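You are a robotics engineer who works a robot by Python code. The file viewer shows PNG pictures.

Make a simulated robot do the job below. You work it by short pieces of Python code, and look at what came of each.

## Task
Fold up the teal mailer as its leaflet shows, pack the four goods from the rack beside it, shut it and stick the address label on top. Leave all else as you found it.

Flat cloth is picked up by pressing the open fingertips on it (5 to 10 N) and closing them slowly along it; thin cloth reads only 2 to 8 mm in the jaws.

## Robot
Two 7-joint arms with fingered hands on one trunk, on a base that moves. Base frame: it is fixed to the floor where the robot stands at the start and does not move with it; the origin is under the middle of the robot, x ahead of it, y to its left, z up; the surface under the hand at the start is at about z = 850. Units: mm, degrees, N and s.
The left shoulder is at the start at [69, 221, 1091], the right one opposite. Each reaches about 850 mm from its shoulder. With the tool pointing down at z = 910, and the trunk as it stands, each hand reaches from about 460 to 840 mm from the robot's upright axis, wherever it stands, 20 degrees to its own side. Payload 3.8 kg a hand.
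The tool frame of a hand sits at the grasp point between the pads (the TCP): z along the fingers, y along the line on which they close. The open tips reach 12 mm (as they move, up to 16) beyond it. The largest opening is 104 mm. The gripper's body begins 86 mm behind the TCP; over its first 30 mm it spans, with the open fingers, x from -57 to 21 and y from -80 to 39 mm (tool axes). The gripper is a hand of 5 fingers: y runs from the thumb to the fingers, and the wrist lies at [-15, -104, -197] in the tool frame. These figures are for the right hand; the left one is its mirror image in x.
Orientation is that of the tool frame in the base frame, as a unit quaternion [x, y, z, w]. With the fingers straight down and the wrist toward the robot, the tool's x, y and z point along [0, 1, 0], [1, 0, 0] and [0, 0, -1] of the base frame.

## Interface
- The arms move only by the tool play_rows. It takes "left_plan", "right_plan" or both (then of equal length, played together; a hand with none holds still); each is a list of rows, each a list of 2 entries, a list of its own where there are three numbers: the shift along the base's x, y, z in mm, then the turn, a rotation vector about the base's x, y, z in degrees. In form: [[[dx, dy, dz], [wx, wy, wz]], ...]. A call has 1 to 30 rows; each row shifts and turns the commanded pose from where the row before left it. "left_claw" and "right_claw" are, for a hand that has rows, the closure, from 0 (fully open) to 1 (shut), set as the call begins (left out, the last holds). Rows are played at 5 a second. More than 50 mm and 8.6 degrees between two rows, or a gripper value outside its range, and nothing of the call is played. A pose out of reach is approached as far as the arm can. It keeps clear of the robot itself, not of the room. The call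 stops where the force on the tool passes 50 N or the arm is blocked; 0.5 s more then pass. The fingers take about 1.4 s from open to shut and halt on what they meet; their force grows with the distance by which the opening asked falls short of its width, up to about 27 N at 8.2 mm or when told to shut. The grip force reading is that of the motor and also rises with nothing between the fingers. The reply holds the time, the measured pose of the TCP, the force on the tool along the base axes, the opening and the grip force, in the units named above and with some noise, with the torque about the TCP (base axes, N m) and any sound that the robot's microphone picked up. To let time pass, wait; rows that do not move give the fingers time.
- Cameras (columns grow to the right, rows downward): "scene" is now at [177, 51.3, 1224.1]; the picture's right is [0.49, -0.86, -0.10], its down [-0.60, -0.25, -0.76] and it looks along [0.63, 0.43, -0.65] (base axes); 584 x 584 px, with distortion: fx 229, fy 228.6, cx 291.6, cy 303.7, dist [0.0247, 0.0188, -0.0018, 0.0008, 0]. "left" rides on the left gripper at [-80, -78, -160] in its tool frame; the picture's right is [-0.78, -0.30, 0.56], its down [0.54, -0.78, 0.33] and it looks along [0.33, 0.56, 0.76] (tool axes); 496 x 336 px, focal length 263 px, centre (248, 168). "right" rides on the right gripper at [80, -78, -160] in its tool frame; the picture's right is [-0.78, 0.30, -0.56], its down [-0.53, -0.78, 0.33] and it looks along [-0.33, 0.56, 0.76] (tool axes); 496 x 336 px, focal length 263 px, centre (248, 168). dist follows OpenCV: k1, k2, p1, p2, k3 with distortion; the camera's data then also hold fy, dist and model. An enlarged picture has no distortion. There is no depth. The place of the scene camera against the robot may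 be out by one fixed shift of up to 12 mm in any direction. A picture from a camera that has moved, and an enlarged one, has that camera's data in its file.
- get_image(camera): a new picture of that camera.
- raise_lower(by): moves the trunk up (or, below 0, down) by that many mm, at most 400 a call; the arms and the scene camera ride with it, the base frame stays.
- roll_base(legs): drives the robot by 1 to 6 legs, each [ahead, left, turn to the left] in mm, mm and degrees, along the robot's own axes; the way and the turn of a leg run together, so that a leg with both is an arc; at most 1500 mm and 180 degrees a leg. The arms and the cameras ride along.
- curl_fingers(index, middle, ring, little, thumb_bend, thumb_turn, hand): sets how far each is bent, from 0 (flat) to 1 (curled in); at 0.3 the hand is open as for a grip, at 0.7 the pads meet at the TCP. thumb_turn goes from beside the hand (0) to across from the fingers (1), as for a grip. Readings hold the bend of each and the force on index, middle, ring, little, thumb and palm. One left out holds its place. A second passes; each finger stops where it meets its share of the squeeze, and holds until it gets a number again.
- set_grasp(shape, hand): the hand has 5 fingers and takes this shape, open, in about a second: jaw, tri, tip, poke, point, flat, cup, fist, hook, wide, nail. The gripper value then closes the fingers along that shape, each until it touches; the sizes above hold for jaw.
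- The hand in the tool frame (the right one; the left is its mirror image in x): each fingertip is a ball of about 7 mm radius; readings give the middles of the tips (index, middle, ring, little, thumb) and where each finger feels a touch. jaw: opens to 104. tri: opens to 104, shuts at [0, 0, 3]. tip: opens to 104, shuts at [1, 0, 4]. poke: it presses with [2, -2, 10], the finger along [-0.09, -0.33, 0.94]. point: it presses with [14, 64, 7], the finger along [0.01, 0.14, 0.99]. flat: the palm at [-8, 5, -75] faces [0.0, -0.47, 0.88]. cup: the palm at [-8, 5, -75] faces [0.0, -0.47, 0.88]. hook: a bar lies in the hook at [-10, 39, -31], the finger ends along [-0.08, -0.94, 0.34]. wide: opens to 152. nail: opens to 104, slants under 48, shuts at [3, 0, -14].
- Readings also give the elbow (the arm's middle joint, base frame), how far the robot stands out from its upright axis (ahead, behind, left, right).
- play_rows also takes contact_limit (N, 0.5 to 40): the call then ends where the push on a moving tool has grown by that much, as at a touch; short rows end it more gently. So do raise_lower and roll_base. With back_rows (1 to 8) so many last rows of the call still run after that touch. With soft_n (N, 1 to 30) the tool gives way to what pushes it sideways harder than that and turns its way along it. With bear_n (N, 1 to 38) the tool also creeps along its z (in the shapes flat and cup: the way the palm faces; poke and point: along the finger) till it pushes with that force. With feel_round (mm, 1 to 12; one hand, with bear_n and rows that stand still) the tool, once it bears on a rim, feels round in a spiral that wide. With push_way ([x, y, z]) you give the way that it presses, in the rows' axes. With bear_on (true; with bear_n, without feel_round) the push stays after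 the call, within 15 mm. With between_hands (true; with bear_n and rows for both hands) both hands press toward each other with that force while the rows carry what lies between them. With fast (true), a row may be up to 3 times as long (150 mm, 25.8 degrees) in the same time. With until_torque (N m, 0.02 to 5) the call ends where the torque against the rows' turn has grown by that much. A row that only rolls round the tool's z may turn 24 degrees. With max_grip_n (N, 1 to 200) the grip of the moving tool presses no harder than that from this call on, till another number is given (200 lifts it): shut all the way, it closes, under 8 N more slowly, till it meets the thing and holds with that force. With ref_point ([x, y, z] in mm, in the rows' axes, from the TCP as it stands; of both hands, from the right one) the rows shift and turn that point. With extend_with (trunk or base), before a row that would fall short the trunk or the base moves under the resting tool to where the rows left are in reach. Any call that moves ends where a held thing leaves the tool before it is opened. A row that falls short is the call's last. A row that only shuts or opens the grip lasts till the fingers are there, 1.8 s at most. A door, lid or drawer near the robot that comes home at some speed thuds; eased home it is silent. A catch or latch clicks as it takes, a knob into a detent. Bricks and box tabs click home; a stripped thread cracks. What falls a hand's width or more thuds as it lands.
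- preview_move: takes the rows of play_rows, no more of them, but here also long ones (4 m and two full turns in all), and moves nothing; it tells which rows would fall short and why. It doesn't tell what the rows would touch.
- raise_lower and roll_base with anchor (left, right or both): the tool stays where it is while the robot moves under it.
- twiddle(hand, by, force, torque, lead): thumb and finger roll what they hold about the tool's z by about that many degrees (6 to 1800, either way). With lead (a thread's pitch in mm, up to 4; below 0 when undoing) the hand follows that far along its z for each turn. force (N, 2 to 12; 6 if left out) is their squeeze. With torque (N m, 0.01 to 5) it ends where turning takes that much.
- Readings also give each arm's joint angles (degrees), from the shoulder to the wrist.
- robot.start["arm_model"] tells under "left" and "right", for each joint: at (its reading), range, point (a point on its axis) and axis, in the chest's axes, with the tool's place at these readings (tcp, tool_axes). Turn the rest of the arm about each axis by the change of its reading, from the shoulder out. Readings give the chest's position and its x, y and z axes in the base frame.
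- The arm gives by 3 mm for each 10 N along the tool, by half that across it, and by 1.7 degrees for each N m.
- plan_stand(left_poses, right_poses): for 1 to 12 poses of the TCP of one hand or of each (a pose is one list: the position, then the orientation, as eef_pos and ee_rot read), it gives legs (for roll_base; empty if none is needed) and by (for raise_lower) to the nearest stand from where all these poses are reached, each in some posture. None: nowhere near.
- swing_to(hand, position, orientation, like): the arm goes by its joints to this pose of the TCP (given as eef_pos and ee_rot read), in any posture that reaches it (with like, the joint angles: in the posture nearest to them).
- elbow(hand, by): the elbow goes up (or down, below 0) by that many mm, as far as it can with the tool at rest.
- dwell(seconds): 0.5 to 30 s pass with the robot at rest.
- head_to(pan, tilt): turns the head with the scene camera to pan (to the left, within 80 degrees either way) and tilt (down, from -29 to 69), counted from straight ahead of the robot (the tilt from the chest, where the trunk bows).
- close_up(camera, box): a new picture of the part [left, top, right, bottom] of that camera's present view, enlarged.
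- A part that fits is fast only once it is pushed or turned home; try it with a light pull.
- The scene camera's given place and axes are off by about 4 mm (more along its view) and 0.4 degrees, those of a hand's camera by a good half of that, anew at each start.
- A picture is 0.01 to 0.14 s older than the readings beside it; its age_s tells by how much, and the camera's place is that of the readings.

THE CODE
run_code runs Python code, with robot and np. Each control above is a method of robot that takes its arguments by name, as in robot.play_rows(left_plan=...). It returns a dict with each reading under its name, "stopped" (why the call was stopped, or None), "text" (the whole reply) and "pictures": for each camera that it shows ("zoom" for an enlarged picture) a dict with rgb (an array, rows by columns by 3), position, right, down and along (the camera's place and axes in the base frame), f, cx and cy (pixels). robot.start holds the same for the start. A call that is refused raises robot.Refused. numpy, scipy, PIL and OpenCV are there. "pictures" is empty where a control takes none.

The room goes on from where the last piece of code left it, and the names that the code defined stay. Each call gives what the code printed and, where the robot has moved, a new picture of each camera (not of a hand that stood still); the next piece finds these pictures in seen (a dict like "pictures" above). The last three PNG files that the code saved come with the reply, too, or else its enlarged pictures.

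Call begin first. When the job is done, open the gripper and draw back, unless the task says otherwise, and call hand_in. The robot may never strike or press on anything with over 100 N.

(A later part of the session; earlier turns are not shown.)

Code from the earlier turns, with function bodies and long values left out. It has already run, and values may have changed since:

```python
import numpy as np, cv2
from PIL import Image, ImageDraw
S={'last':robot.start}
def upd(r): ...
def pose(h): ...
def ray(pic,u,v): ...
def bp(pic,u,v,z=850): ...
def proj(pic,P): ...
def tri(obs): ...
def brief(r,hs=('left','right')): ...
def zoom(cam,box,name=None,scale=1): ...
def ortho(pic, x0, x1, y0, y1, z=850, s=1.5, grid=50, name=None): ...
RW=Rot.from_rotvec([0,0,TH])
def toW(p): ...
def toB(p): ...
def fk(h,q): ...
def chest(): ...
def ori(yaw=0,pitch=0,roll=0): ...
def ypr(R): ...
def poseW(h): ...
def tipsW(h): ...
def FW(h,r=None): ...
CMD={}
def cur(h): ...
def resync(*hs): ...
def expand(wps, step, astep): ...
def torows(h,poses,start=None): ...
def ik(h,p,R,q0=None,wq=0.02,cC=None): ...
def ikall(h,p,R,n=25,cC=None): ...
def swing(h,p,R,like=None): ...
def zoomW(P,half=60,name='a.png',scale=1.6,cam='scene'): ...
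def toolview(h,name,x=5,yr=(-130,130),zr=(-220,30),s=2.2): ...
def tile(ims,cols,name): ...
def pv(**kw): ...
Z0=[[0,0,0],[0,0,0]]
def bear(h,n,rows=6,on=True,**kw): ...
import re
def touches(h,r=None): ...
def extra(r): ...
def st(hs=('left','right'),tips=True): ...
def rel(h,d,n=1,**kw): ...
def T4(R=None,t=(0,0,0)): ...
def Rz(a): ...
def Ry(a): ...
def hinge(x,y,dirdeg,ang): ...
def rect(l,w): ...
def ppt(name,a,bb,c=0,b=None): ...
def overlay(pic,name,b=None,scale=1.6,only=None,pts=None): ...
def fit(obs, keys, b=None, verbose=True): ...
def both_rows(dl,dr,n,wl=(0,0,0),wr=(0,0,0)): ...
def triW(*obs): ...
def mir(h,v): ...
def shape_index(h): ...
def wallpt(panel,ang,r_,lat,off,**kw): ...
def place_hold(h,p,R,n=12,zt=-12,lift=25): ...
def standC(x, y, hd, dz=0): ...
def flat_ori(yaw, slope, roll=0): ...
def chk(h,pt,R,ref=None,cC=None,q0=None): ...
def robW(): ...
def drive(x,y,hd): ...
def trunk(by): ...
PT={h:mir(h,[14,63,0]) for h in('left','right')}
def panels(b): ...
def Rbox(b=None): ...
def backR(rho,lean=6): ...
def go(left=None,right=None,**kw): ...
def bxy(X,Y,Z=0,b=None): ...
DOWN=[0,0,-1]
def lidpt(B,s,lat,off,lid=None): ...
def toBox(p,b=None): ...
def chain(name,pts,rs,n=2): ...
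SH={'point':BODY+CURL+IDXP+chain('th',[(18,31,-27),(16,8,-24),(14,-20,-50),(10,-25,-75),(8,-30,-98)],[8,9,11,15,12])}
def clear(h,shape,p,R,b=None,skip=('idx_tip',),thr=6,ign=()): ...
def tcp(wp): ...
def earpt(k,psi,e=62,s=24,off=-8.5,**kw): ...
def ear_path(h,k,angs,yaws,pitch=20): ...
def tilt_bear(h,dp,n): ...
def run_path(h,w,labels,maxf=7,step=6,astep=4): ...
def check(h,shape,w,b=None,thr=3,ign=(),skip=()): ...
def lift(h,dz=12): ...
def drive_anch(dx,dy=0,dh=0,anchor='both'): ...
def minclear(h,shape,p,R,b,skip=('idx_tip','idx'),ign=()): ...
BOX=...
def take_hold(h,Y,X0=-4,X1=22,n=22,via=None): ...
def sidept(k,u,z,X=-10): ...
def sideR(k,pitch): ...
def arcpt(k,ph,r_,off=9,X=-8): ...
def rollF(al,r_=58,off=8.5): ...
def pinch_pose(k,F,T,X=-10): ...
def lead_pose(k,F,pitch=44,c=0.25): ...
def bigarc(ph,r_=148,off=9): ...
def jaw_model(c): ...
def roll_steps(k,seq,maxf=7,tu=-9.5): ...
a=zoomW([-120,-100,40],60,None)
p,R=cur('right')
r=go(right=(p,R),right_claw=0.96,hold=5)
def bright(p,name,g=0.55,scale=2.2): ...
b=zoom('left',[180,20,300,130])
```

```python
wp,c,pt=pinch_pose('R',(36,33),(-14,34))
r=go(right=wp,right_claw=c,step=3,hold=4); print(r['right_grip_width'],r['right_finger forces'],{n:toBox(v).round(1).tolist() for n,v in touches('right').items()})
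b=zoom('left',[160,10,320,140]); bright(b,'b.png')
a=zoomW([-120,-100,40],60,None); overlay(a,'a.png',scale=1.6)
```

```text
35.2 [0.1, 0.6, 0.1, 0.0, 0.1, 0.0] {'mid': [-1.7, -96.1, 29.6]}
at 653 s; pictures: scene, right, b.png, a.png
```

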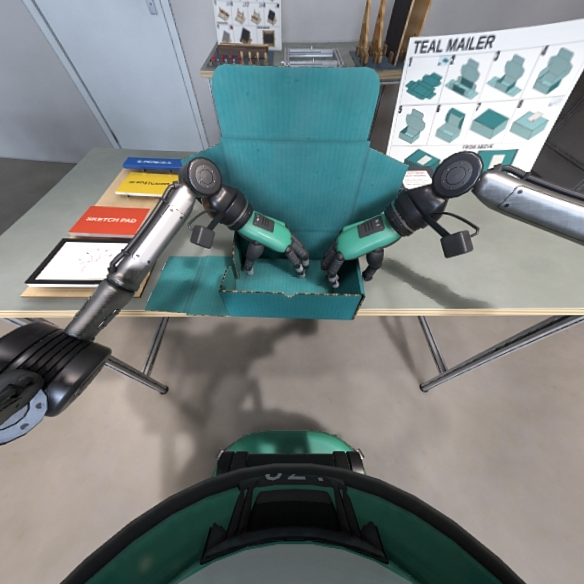

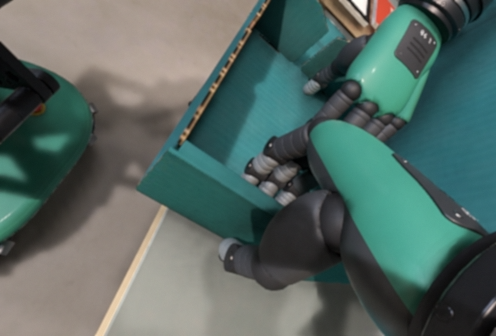

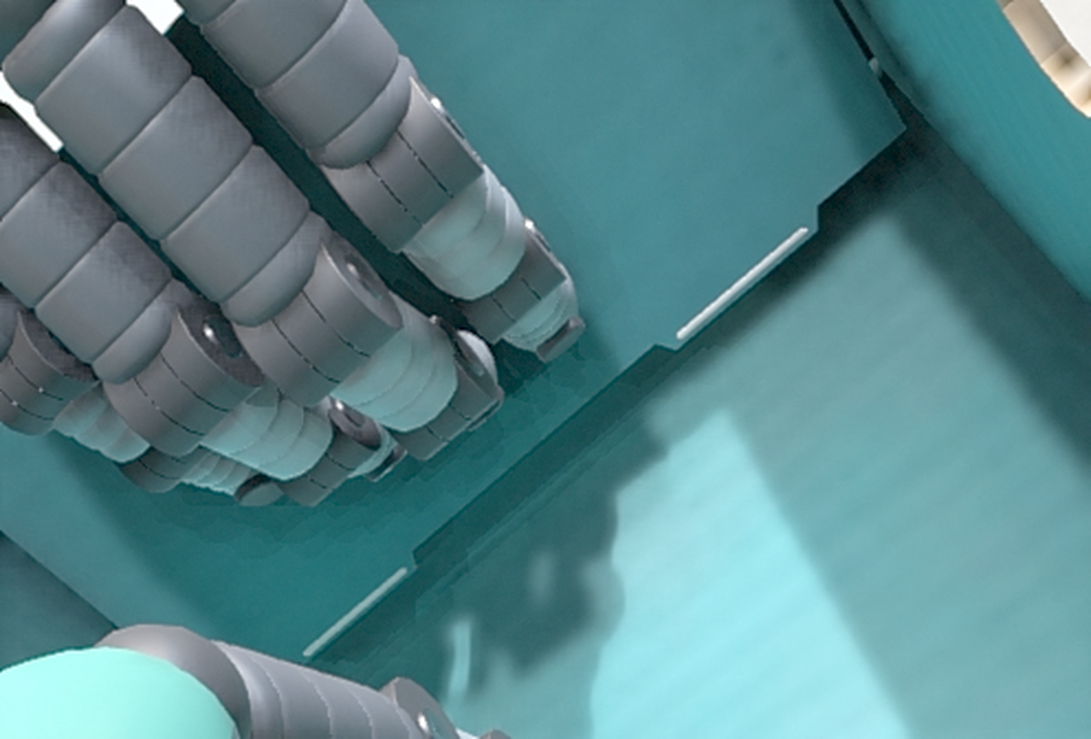

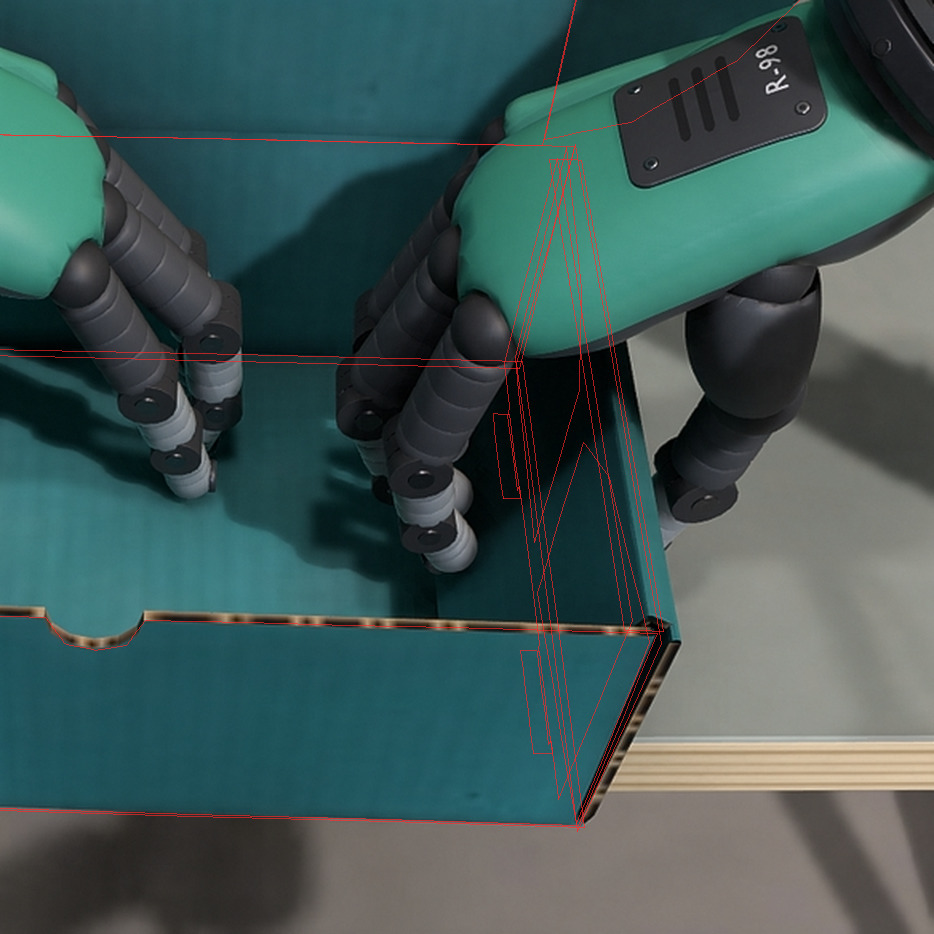

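```python
ok=roll_steps('R',[(166,36),(172,34),(177,32),(180,31)],maxf=13,tu=-8.5)
a=zoomW(bxy(-80,-122,80),14,None); i1=bright(a,None,0.7,1.2)
b=zoom('right',[140,110,230,171]); i2=bright(b,None,0.7,1.4)
c=zoom('left',[235,25,295,66]); i3=bright(c,None,0.55,1.4)
tile([i1,i2,i3],2,'a.png')
```

```text
166 0.78 [ 0.3  0.5 -0.8] [1.0, 0.1, 0.2, 0.0, 1.3, 0.0] {'idx': [-15.0, -103.0, 32.0], 'thumb': [-11.0, -128.0, 39.0]} | [ 1.6  1.  20.7]
172 0.84 [ 0.3 -4.4  2.9] [1.0, 0.0, 0.0, 0.0, 5.3, 0.1] {'idx': [-18.0, -116.0, 34.0], 'thumb': [-12.0, -126.0, 37.0]} | [ 3.1  0.3 21.6]
   > stopped in row 2 (right hand): the held thing left the tool; the commanded pose is now the measured one
177 0.88 [-0.6 -2.2  0.3] [0.1, 0.0, 0.1, 0.0, 1.5, 0.1] {'thumb': [-9.0, -127.0, 33.0]} | [ 0.4  0.2 21.1]
180 0.91 [ 0.7 -2.6  0. ] [2.5, 0.1, 1.1, 0.1, 6.6, 0.0] {'idx': [-16.0, -118.0, 34.0], 'ring': [19.0, -117.0, 35.0], 'thumb': [-9.0, -128.0, 34.0]} | [ 1.5  0.8 22.7]
at 660 s; pictures: scene, right, a.png
```

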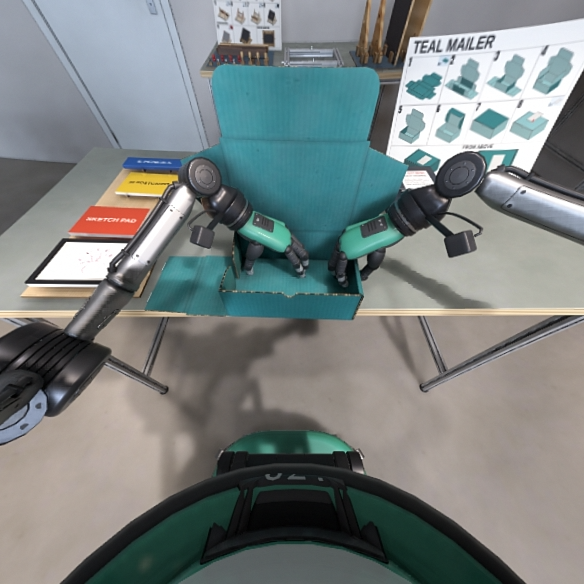

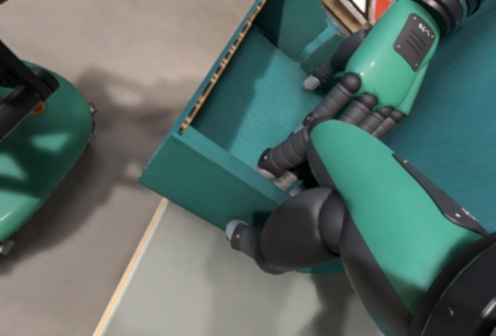

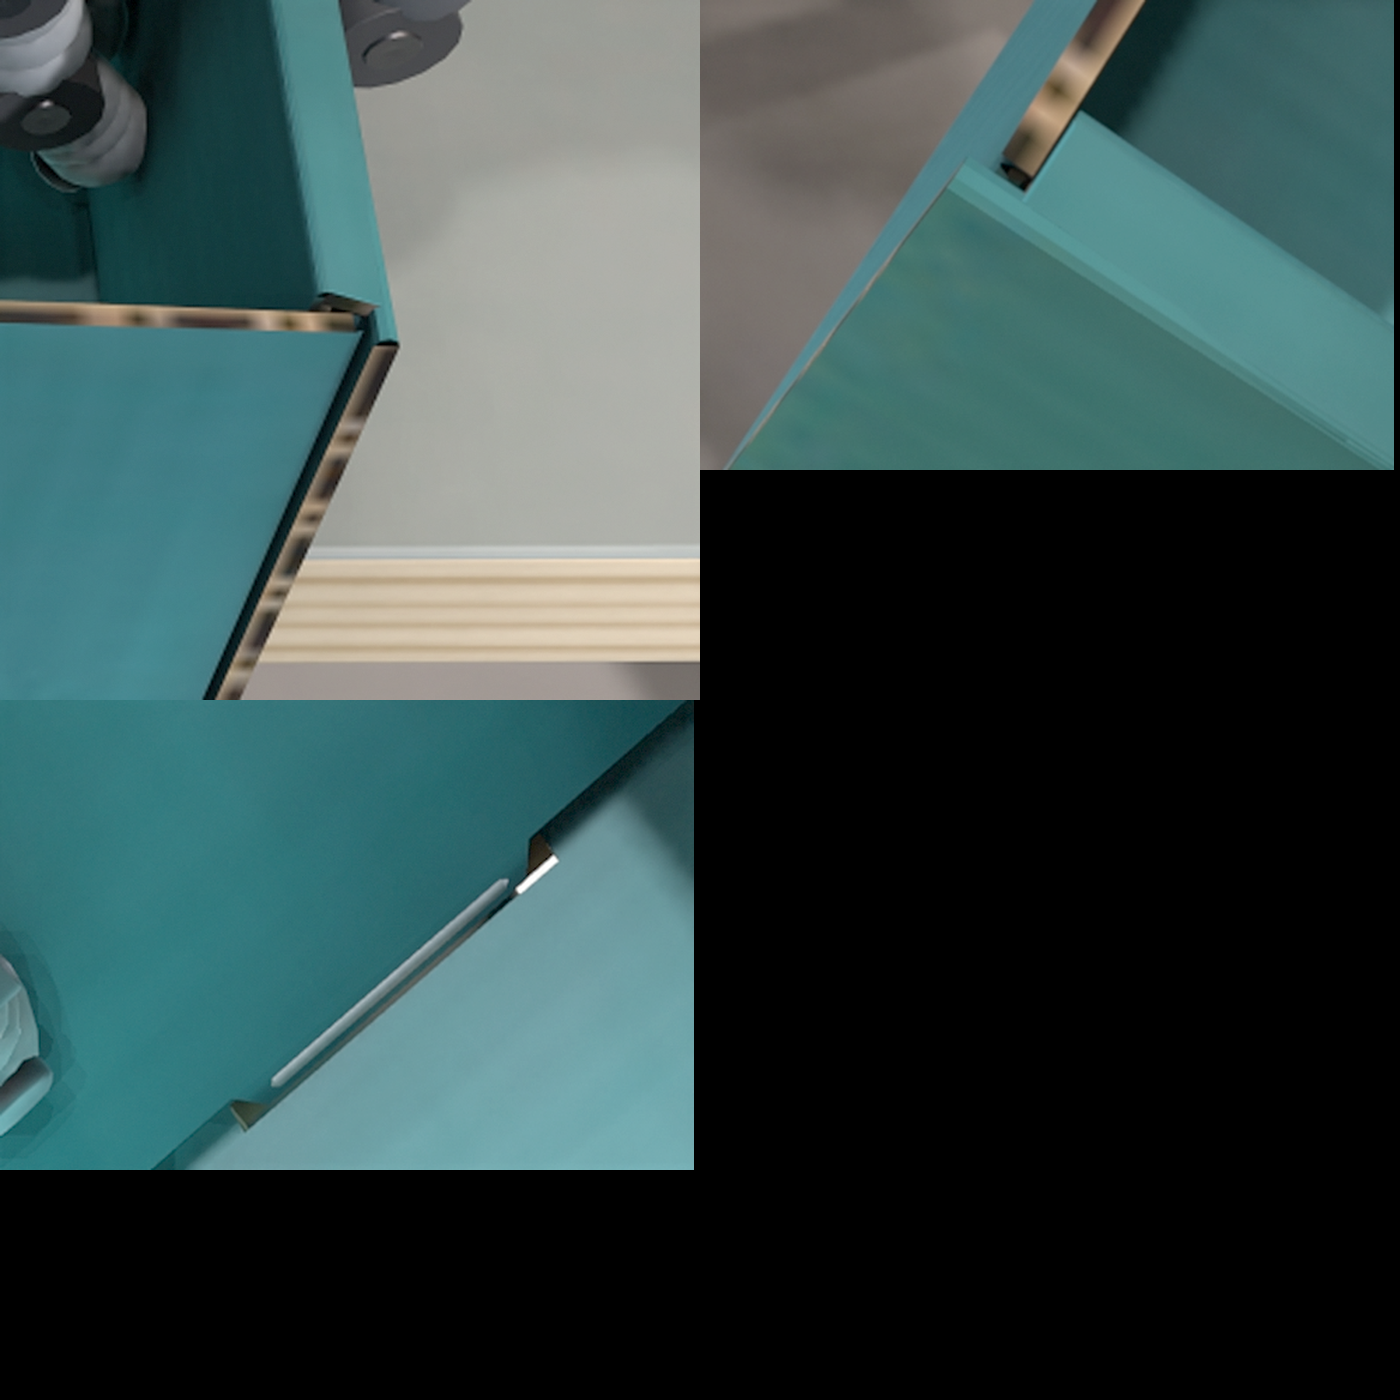

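```python
lift('left',18); p0,_=poseW('left')
go(left=[(p0+[-28,0,10],None),(p0+[-40,10,115],None)],step=20)
upd(robot.set_grasp(shape='point',hand='left'))
BOX.update(B=91)
Rp=Rbox()*ori(-42,8,0)
w=[(bxy(-62,-30,135),Rp,PT['left']),(bxy(-60,-120.5,112),Rp,PT['left'])]
check('left','point',w+[(bxy(-60,-120.5,95),Rp,PT['left'])])
if pv(left=w):
    go(left=w,step=15); st()
    a=zoomW(bxy(-60,-122,90),30,None); overlay(a,'a.png',scale=1.5,pts=[tipsW('left')[0]])
```

```text
CHK 20 {'idx_tip-R1': (2.0, 19)}
PV 8 rows: left hand would fall short: row 6 (row 6: joint 4 at its end (1 is at the shoulder); short by 5.0 mm and 2.0 degrees; another posture of the arm reaches the last pose; with extend_with the robot looks for a place from which the rows are in reach)
at 667 s; pictures: scene, left
```

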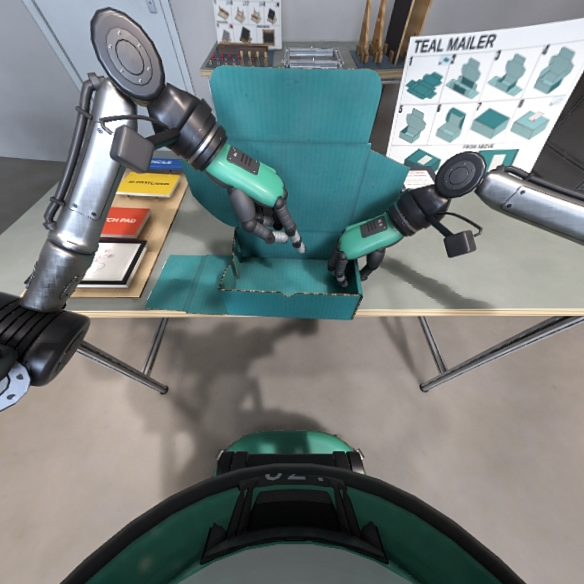

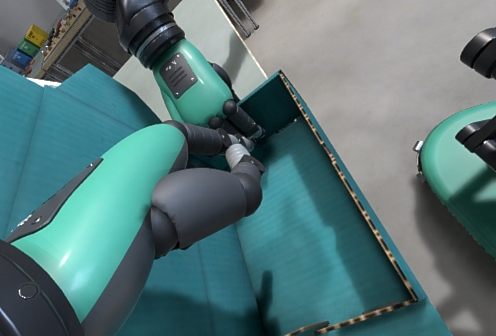

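```python
def spheres(h,shape,p,R):
    sp=SH[shape] if isinstance(shape,str) else shape
    return p+R.apply(np.array([mir(h,s[1]) for s in sp])),np.array([s[2] for s in sp]),[s[0] for s in sp]
def hh(h,shape,w,oshape):
    o='left' if h=='right' else 'right'; C2,r2,n2=spheres(o,oshape,*poseW(o)); best=(999,)
    for i,(p,R) in enumerate(expand({h:w},12,5)[h]):
        C,r1,n1=spheres(h,shape,p,R); D=np.linalg.norm(C[:,None]-C2[None],axis=2)-r1[:,None]-r2[None]; j=np.unravel_index(D.argmin(),D.shape)
        if D[j]<best[0]: best=(round(D[j],1),n1[j[0]],n2[j[1]],i)
    print('HH',best); return best[0]
Rp=Rbox()*ori(-50,8,0)
w=[(bxy(-62,-55,132),Rbox()*ori(-62,8,0),PT['left']),(bxy(-62,-120.5,112),Rp,PT['left'])]
d=hh('left','point',w+[(bxy(-62,-120.5,92),Rp,PT['left'])],jaw_model(0.91))
if pv(left=w) and d>4:
    go(left=w,step=15); st()
    a=zoomW(bxy(-60,-122,90),30,None); overlay(a,'a.png',scale=1.5,pts=[tipsW('left')[0]])
```

```text
HH (np.float64(24.2), 'idx_tip', 'palm', 9)
PV 6 rows: every row is in reach
t 669.5 
  left p [-217.5  -63.7  103.3] ypr [-51.8   7.8  -0.1] F [-1.   0.8  0.6] w 0.0 ff [0.0, 0.1, 0.0, 0.0, 0.0, 0.0] q [44, 18, -47, 134, 35, -92, 21]
     idx [-190.9 -118.   108.5] mid [-219.3  -46.9  159.3] ring [-208.9  -34.9  164.7] lit [-200.   -25.9  168. ] thumb [-214.6  -95.6  133.6] touch {}
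  right p [-133.9 -122.7   34.8] ypr [88.  -1.1  0.1] F [-0.6  0.6  0.9] w 8.2 ff [0.2, 0.0, 0.6, 0.4, 1.0, 0.1] q [70, 56, -66, 109, 99, -68, -43]
     idx [-139.  -112.1   31. ] mid [-122.4 -110.1   30.6] ring [-107.3 -113.7   34.6] lit [ -90.6 -115.    46.5] thumb [-134.3 -134.6   32.2] touch {'ring': [-106.5, -119.4, 34.5], 'thumb': [-134.1, -127.6, 32.0]}
at 669 s; pictures: scene, left, a.png
```

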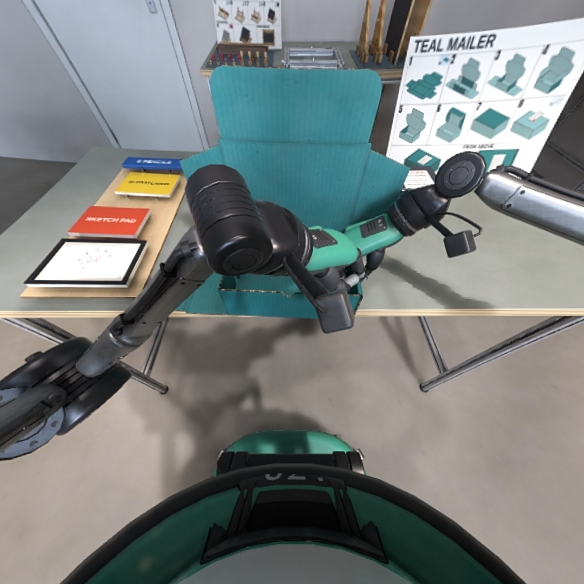

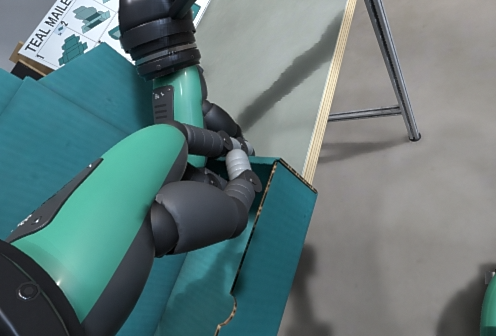

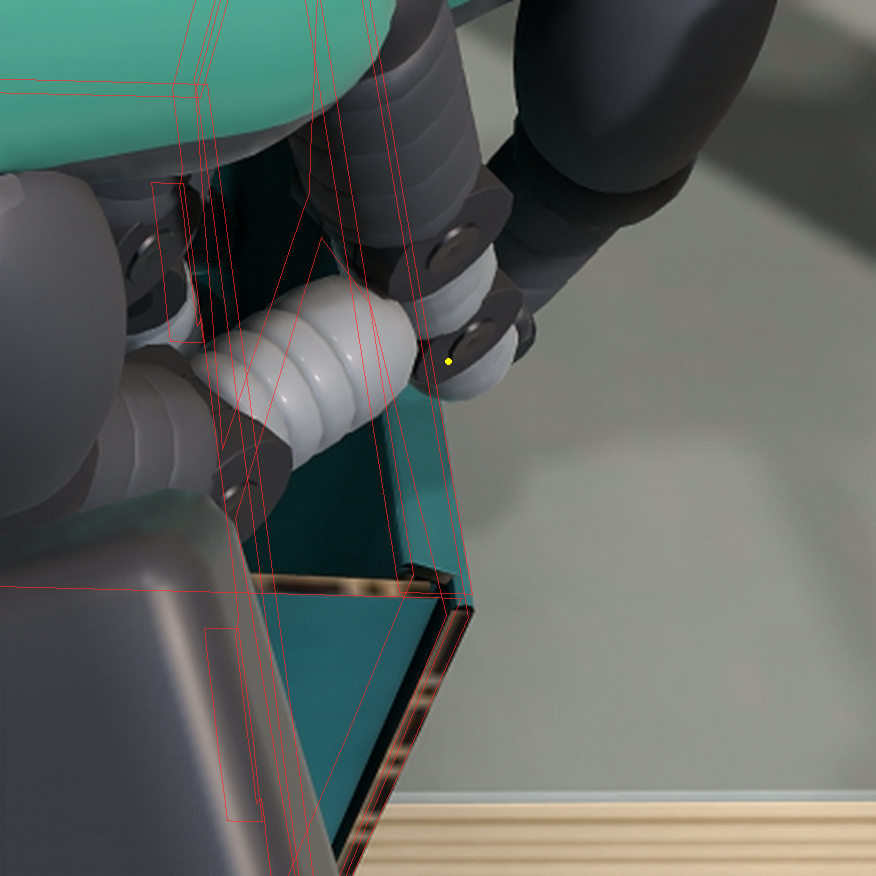

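```python
def nudge(h,target,ref,n=2,tol=0.7):
    # bring measured tool point ref onto target (free air)
    for i in range(n):
        p,R=poseW(h); e=np.array(target)-(p+R.apply(ref))
        if np.linalg.norm(e)<tol: break
        pc,Rc=cur(h); r=upd(robot.play_rows(**{h+'_plan':[[RW.apply(e).tolist(),[0,0,0]]]+[Z0]*2})); CMD[h]=(pc+e,Rc)
    p,R=poseW(h); return p+R.apply(ref)
go(left=(bxy(-47,-121,104),Rp,PT['left']),step=5)
print(toBox(nudge('left',bxy(-47,-120,102),PT['left'])))
r=upd(robot.play_rows(right_plan=[Z0]*4,right_claw=0.96,max_grip_n=4)); print(r['right_finger forces'],r['right_grip_width'])
r=upd(robot.play_rows(left_plan=[[[0,0,-1.5],[0,0,0]]]*12,contact_limit=2.5)); resync('left'); extra(r)
print(toBox(tipsW('left')[0]),{n:toBox(v).round(1).tolist() for n,v in touches('left').items()},FW('left'))
for n in (5,9,13):
    r=bear('left',n,rows=5,on=False,push_way=DOWN)
    print(n,toBox(tipsW('left')[0]),{k:toBox(v).round(1).tolist() for k,v in touches('left').items()},FW('left'),r['right_finger forces'])
    if 'click' in r['text']: break
a=zoomW(bxy(-70,-122,85),20,None); bright(a,'a.png',0.7,1.5)
```

```text
[ -45.6 -118.1  101.6]
[1.6, 0.2, 0.6, 0.6, 2.9, 0.1] 8.2
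   > stopped in row 10 (left hand): the force on the tool changed by as much as was asked; the commanded pose now lies on the row's line, as far along as the tool got
[ -46.3 -118.9   90.1] {'idx': [-46.4, -117.1, 84.7]} [0.5 0.6 1.4]
5 [ -45.3 -120.7   89.7] {'idx': [-44.8, -119.4, 85.6]} [-0.5 -0.8  4.4] [1.4, 0.1, 1.2, 0.7, 3.3, 0.1]
9 [ -48.2 -120.8   90.3] {'idx': [-47.3, -119.6, 86.7]} [-0.8 -0.9  8.7] [1.5, 0.3, 1.3, 0.6, 3.1, 0.1]
13 [ -45.1 -120.7   89. ] {'idx': [-45.6, -119.5, 84.8]} [ 0.2 -0.3 12.1] [1.3, 0.2, 1.1, 0.4, 3.1, 0.0]
at 681 s; pictures: scene, left, a.png
```

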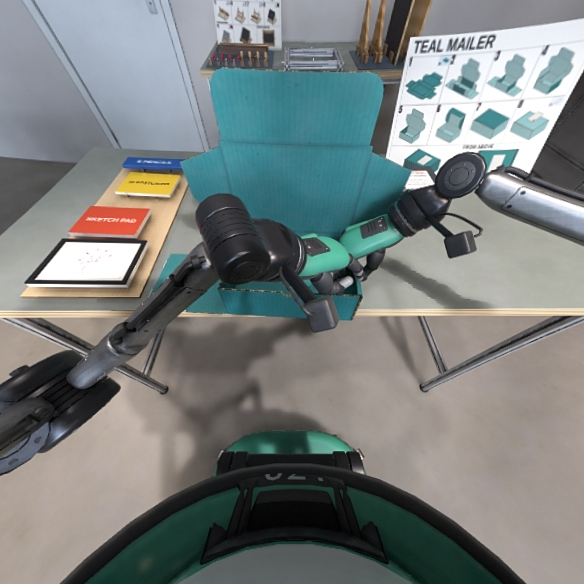

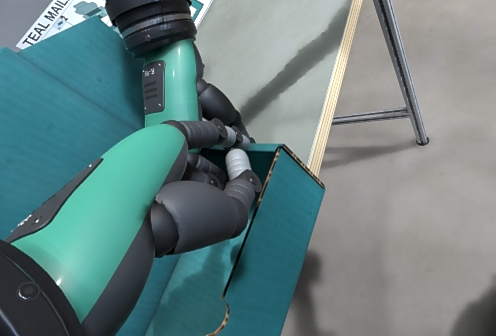

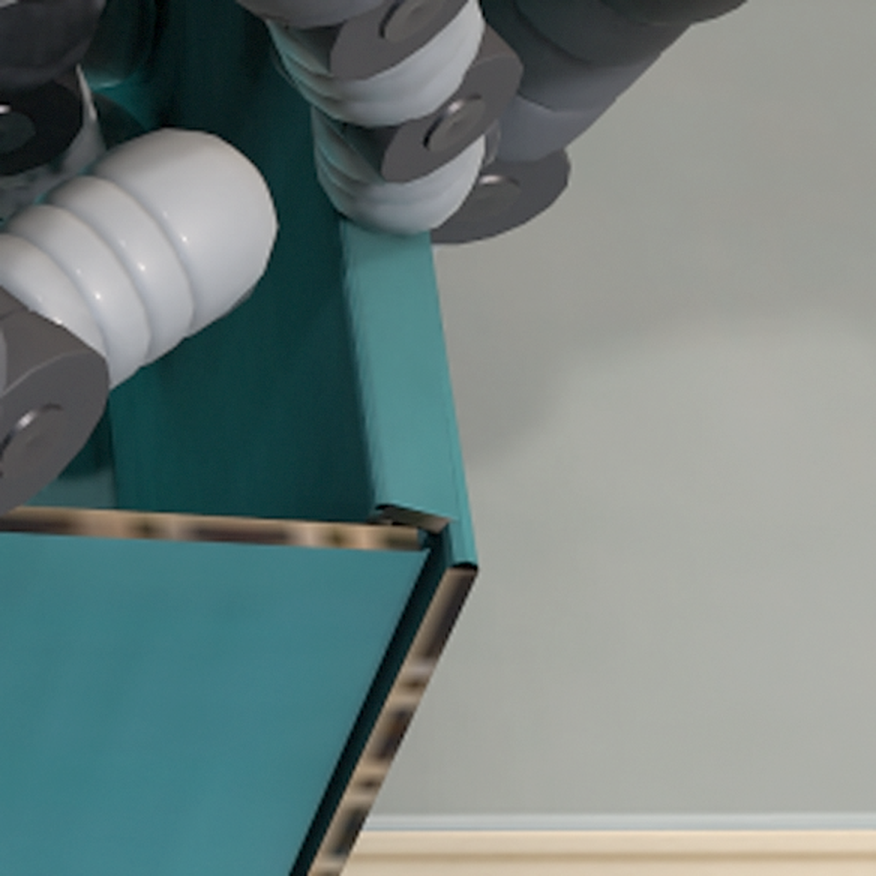

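```python
def rep(r,tag=''):
    print(tag,'Ltip',toBox(tipsW('left')[0]),{k:toBox(v).round(1).tolist() for k,v in touches('left').items()},FW('left'),'| R',r['right_finger forces'],r['right_grip_width'],FW('right'))
bear('left',13,rows=3,on=True,push_way=DOWN)
r=upd(robot.play_rows(right_plan=[Z0]*6,right_claw=1.0,max_grip_n=12)); extra(r); rep(r,'pinch12')
if 'click' not in r['text']:
    for n in (17,21):
        r=bear('left',n,rows=5,on=True,push_way=DOWN); rep(r,n)
        if 'click' in r['text']: break
a=zoomW(bxy(-70,-122,85),20,None); bright(a,'a.png',0.7,1.5)
```

```text
pinch12 Ltip [ -45.  -119.9   89.9] {'idx': [-45.0, -119.7, 84.5]} [ 0.7 -0.2 14.2] | R [5.6, 1.5, 2.0, 0.0, 10.2, 0.1] 7.0 [ 0.4 -1.3 -0.4]
17 Ltip [ -46.  -121.6   88.2] {'idx': [-46.1, -120.7, 85.3]} [-0.1 -0.8 16.4] | R [5.4, 1.5, 2.0, 0.0, 10.4, 0.0] 6.9 [ 1.  -1.9  0.4]
21 Ltip [ -45.3 -120.4   89.9] {'idx': [-45.5, -119.5, 85.0]} [-0.5  0.9 19.4] | R [5.7, 1.5, 1.7, 0.1, 10.5, 0.0] 6.4 [ 1.6 -1.4  0.1]
at 687 s; pictures: scene, a.png
```

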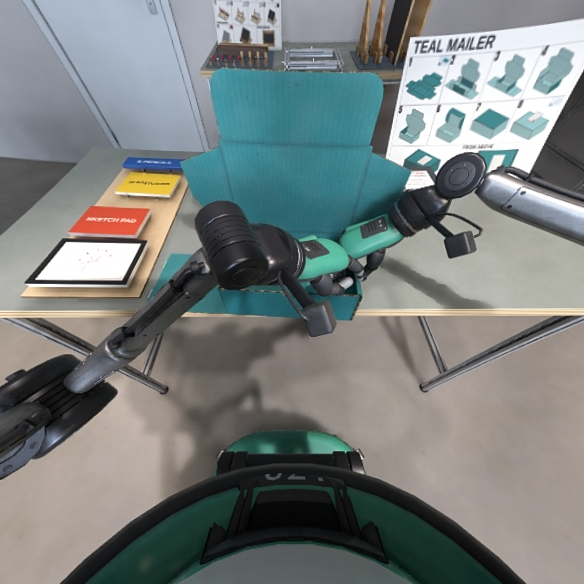

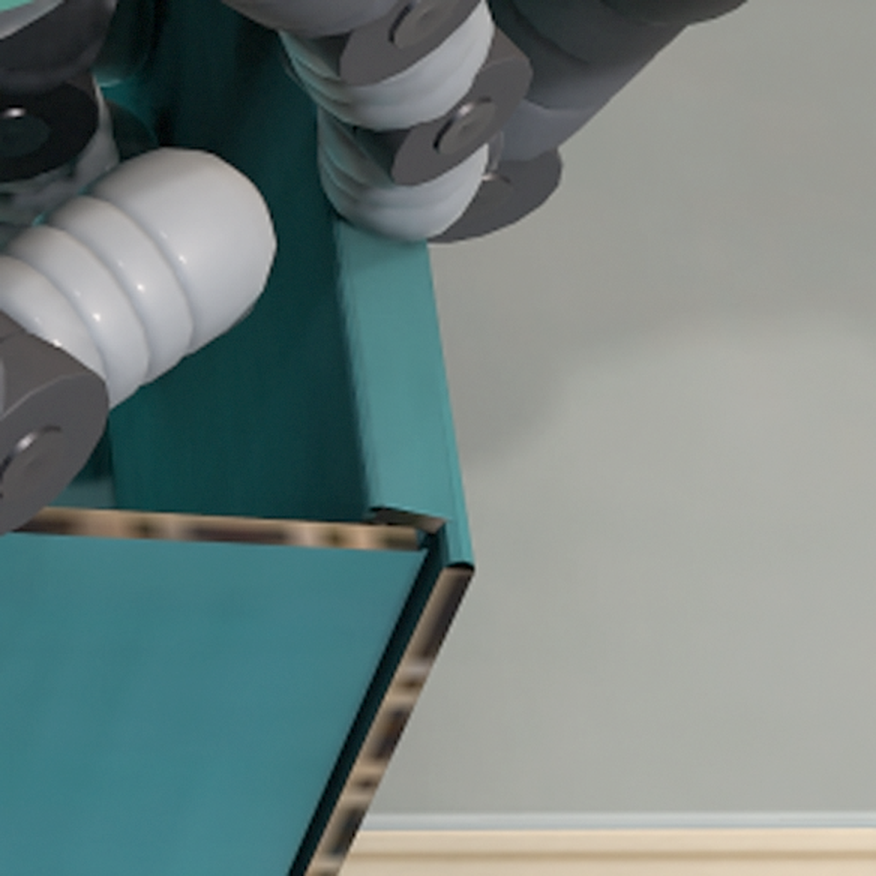

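```python
lift('left',22)
w=[(bxy(-50,-100,135),Rp,PT['left']),(bxy(5,30,120),Rbox()*ori(-88,12,0))]
check('left','point',w); hh('left','point',w,jaw_model(0.95))
if pv(left=w):
    go(left=w,step=20)
    a=zoomW(bxy(80,-122,80),42,None,cam='left'); i1=bright(a,None,0.6,1.6)
    b=zoomW(bxy(40,-120,5),42,None,cam='left'); i2=bright(b,None,0.5,1.6)
    c=zoomW(bxy(-78,-122,80),42,None,cam='left'); i3=bright(c,None,0.6,1.6)
    d=zoomW(bxy(-44,-120,5),42,None,cam='left'); i4=bright(d,None,0.5,1.6)
    tile([i1,i2,i3,i4],2,'a.png')
```

```text
CHK 14 {}
HH (np.float64(5.3), 'idx_tip', 'palm', 5)
PV 6 rows: every row is in reach
at 690 s; pictures: scene, left, a.png
```

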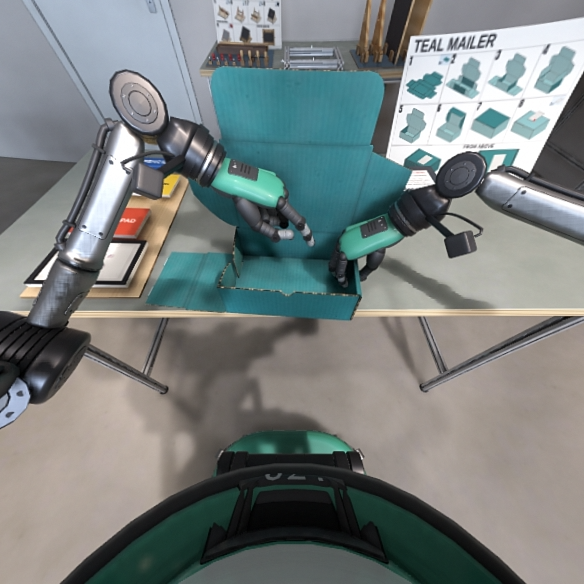

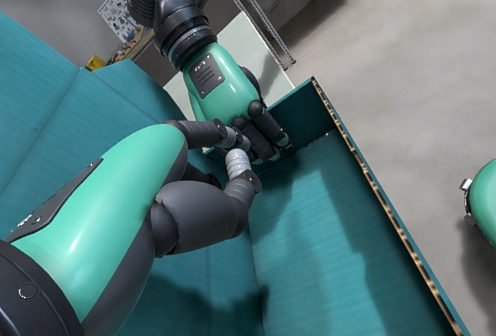

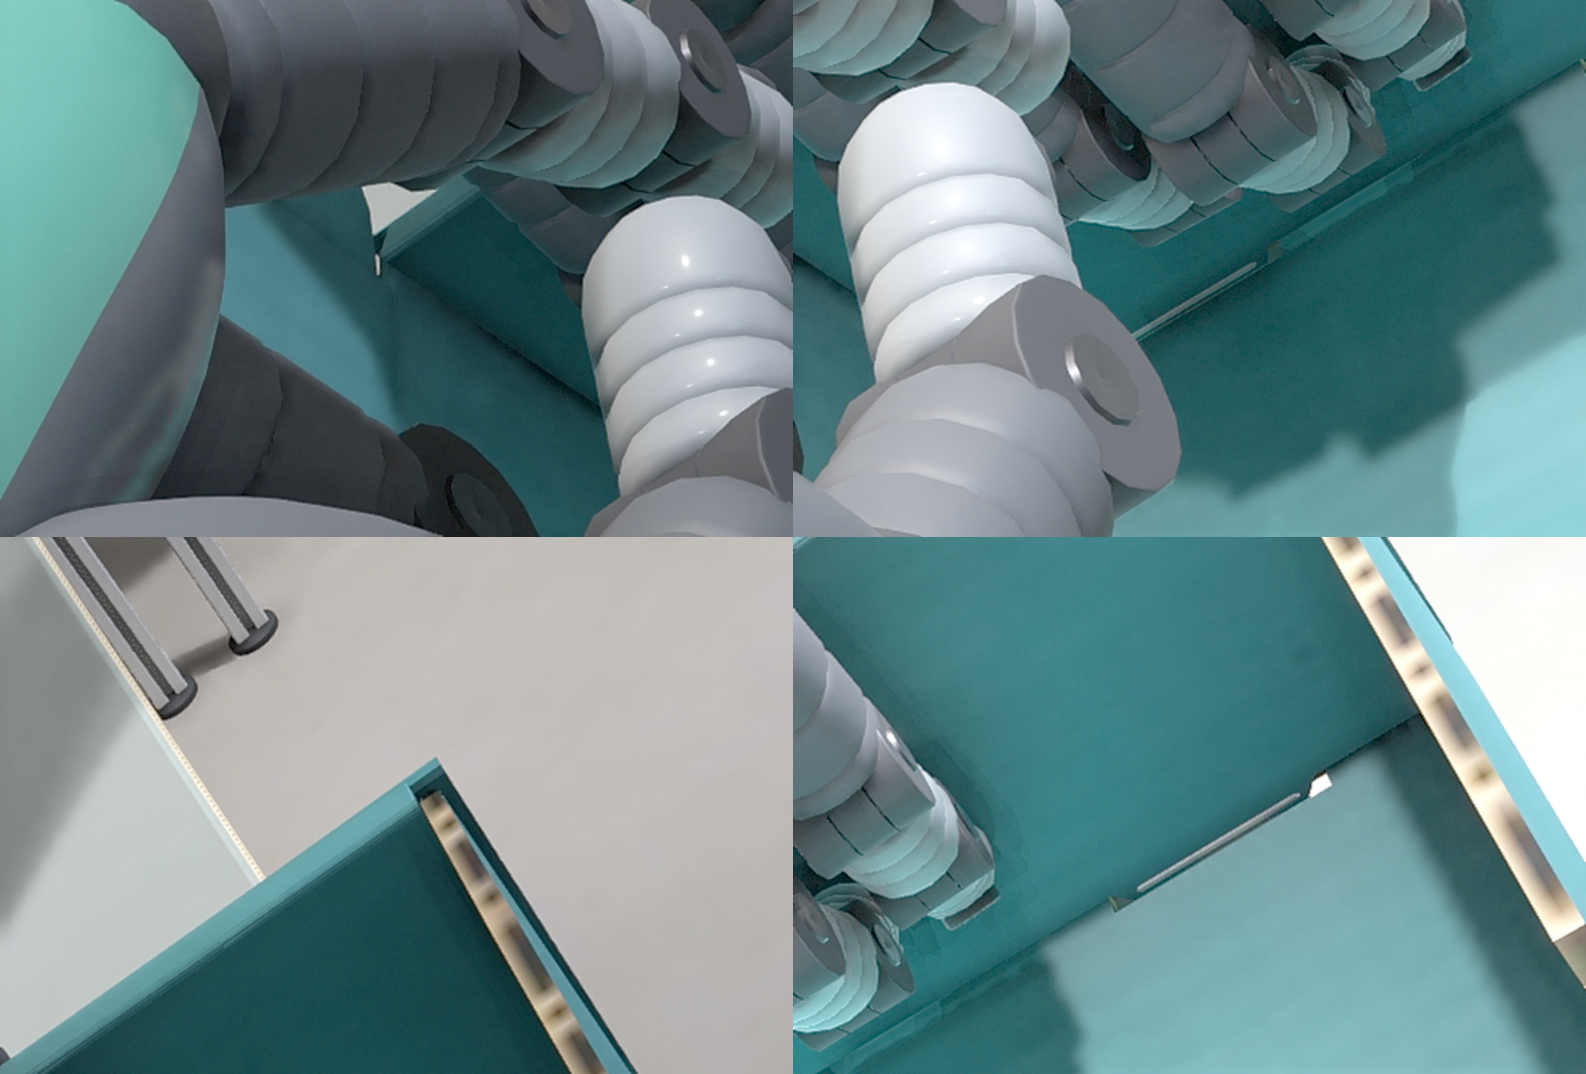

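```python
resync('right'); p,R=poseW('right')
r=upd(robot.play_rows(right_plan=[Z0]*5,right_claw=0.86,max_grip_n=200)); extra(r); print(r['right_finger forces'],r['right_grip_width'])
r=upd(robot.play_rows(right_plan=[Z0]*5,right_claw=0.70)); extra(r); print(r['right_finger forces'],r['right_grip_width'],touches('right'))
d=zoomW(bxy(-44,-120,5),42,None,cam='left'); bright(d,'a.png',0.5,2)
a=zoomW([-120,-100,40],60,None); overlay(a,'b.png',scale=1.5)
```

```text
[0.0, 0.1, 0.1, 0.0, 0.0, 0.0] 13.5
[0.1, 0.0, 0.0, 0.0, 0.0, 0.0] 29.7 {}
at 693 s; pictures: scene, right, a.png, b.png
```

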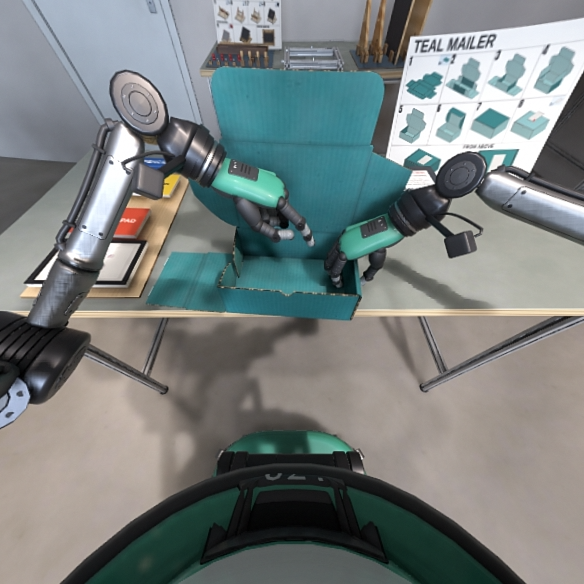

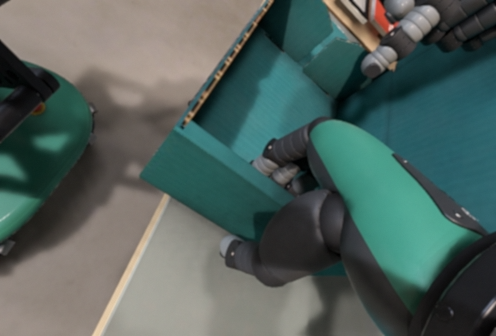

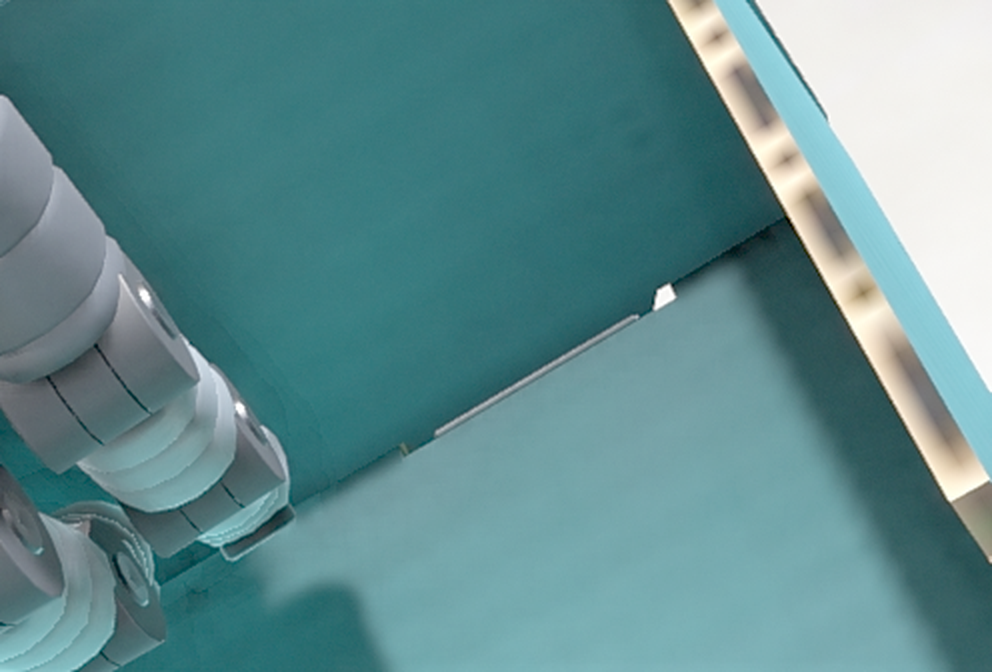

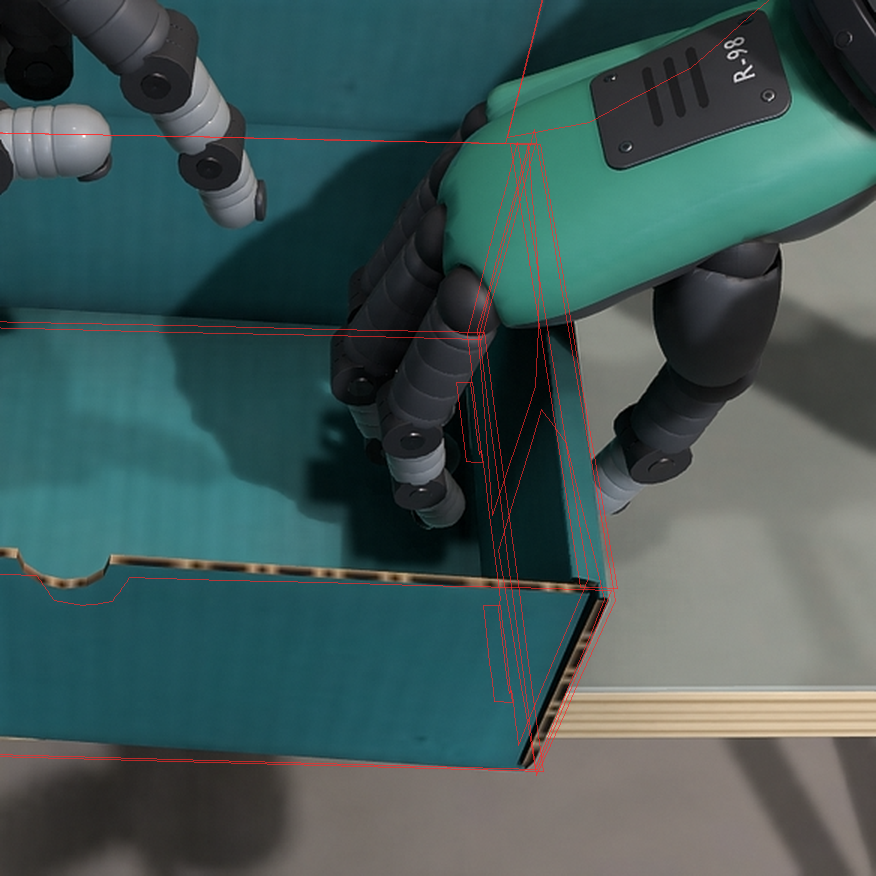

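```python
LOG=[]
def upd(r):
    if 'left_eef_pos' in r: S['last']=r
    t=r.get('text','')
    for l in t.split('\n'):
        if re.search('click|sound|thud|heard|crack|micro',l,re.I): print('  SOUND:',l); LOG.append((r.get('time_s'),l))
    return r
resync(); p,R=poseW('right')
go(right=[(p+[0,0,70],None),(p+[-20,-110,110],None)],step=12)
w=[(bxy(25,-5,75),Rbox()*ori(-88,18,0))]
BOX.update(x=-120,y=0,th=-3.2)
check('left','point',w)
go(left=[(bxy(5,-5,80),Rbox()*ori(-88,18,0))])
a=zoomW(bxy(75,-122,80),12,None); i1=bright(a,None,0.6,1.2)
b=zoomW(bxy(-75,-122,80),12,None); i2=bright(b,None,0.6,1.2)
c=zoomW(bxy(44,-120,5),42,None,cam='left'); i3=bright(c,None,0.5,1.4)
d=zoomW(bxy(-44,-120,5),42,None,cam='left'); i4=bright(d,None,0.5,1.4)
tile([i1,i2,i3,i4],2,'a.png')
e=zoomW(bxy(0,-110,45),45,None); bright(e,'b.png',0.55,1.7)
```

```text
CHK 5 {'lit-lid': (-0.0, 4), 'wrist-DL': (1.0, 4)}
at 697 s; pictures: scene, right, left, a.png, b.png
```

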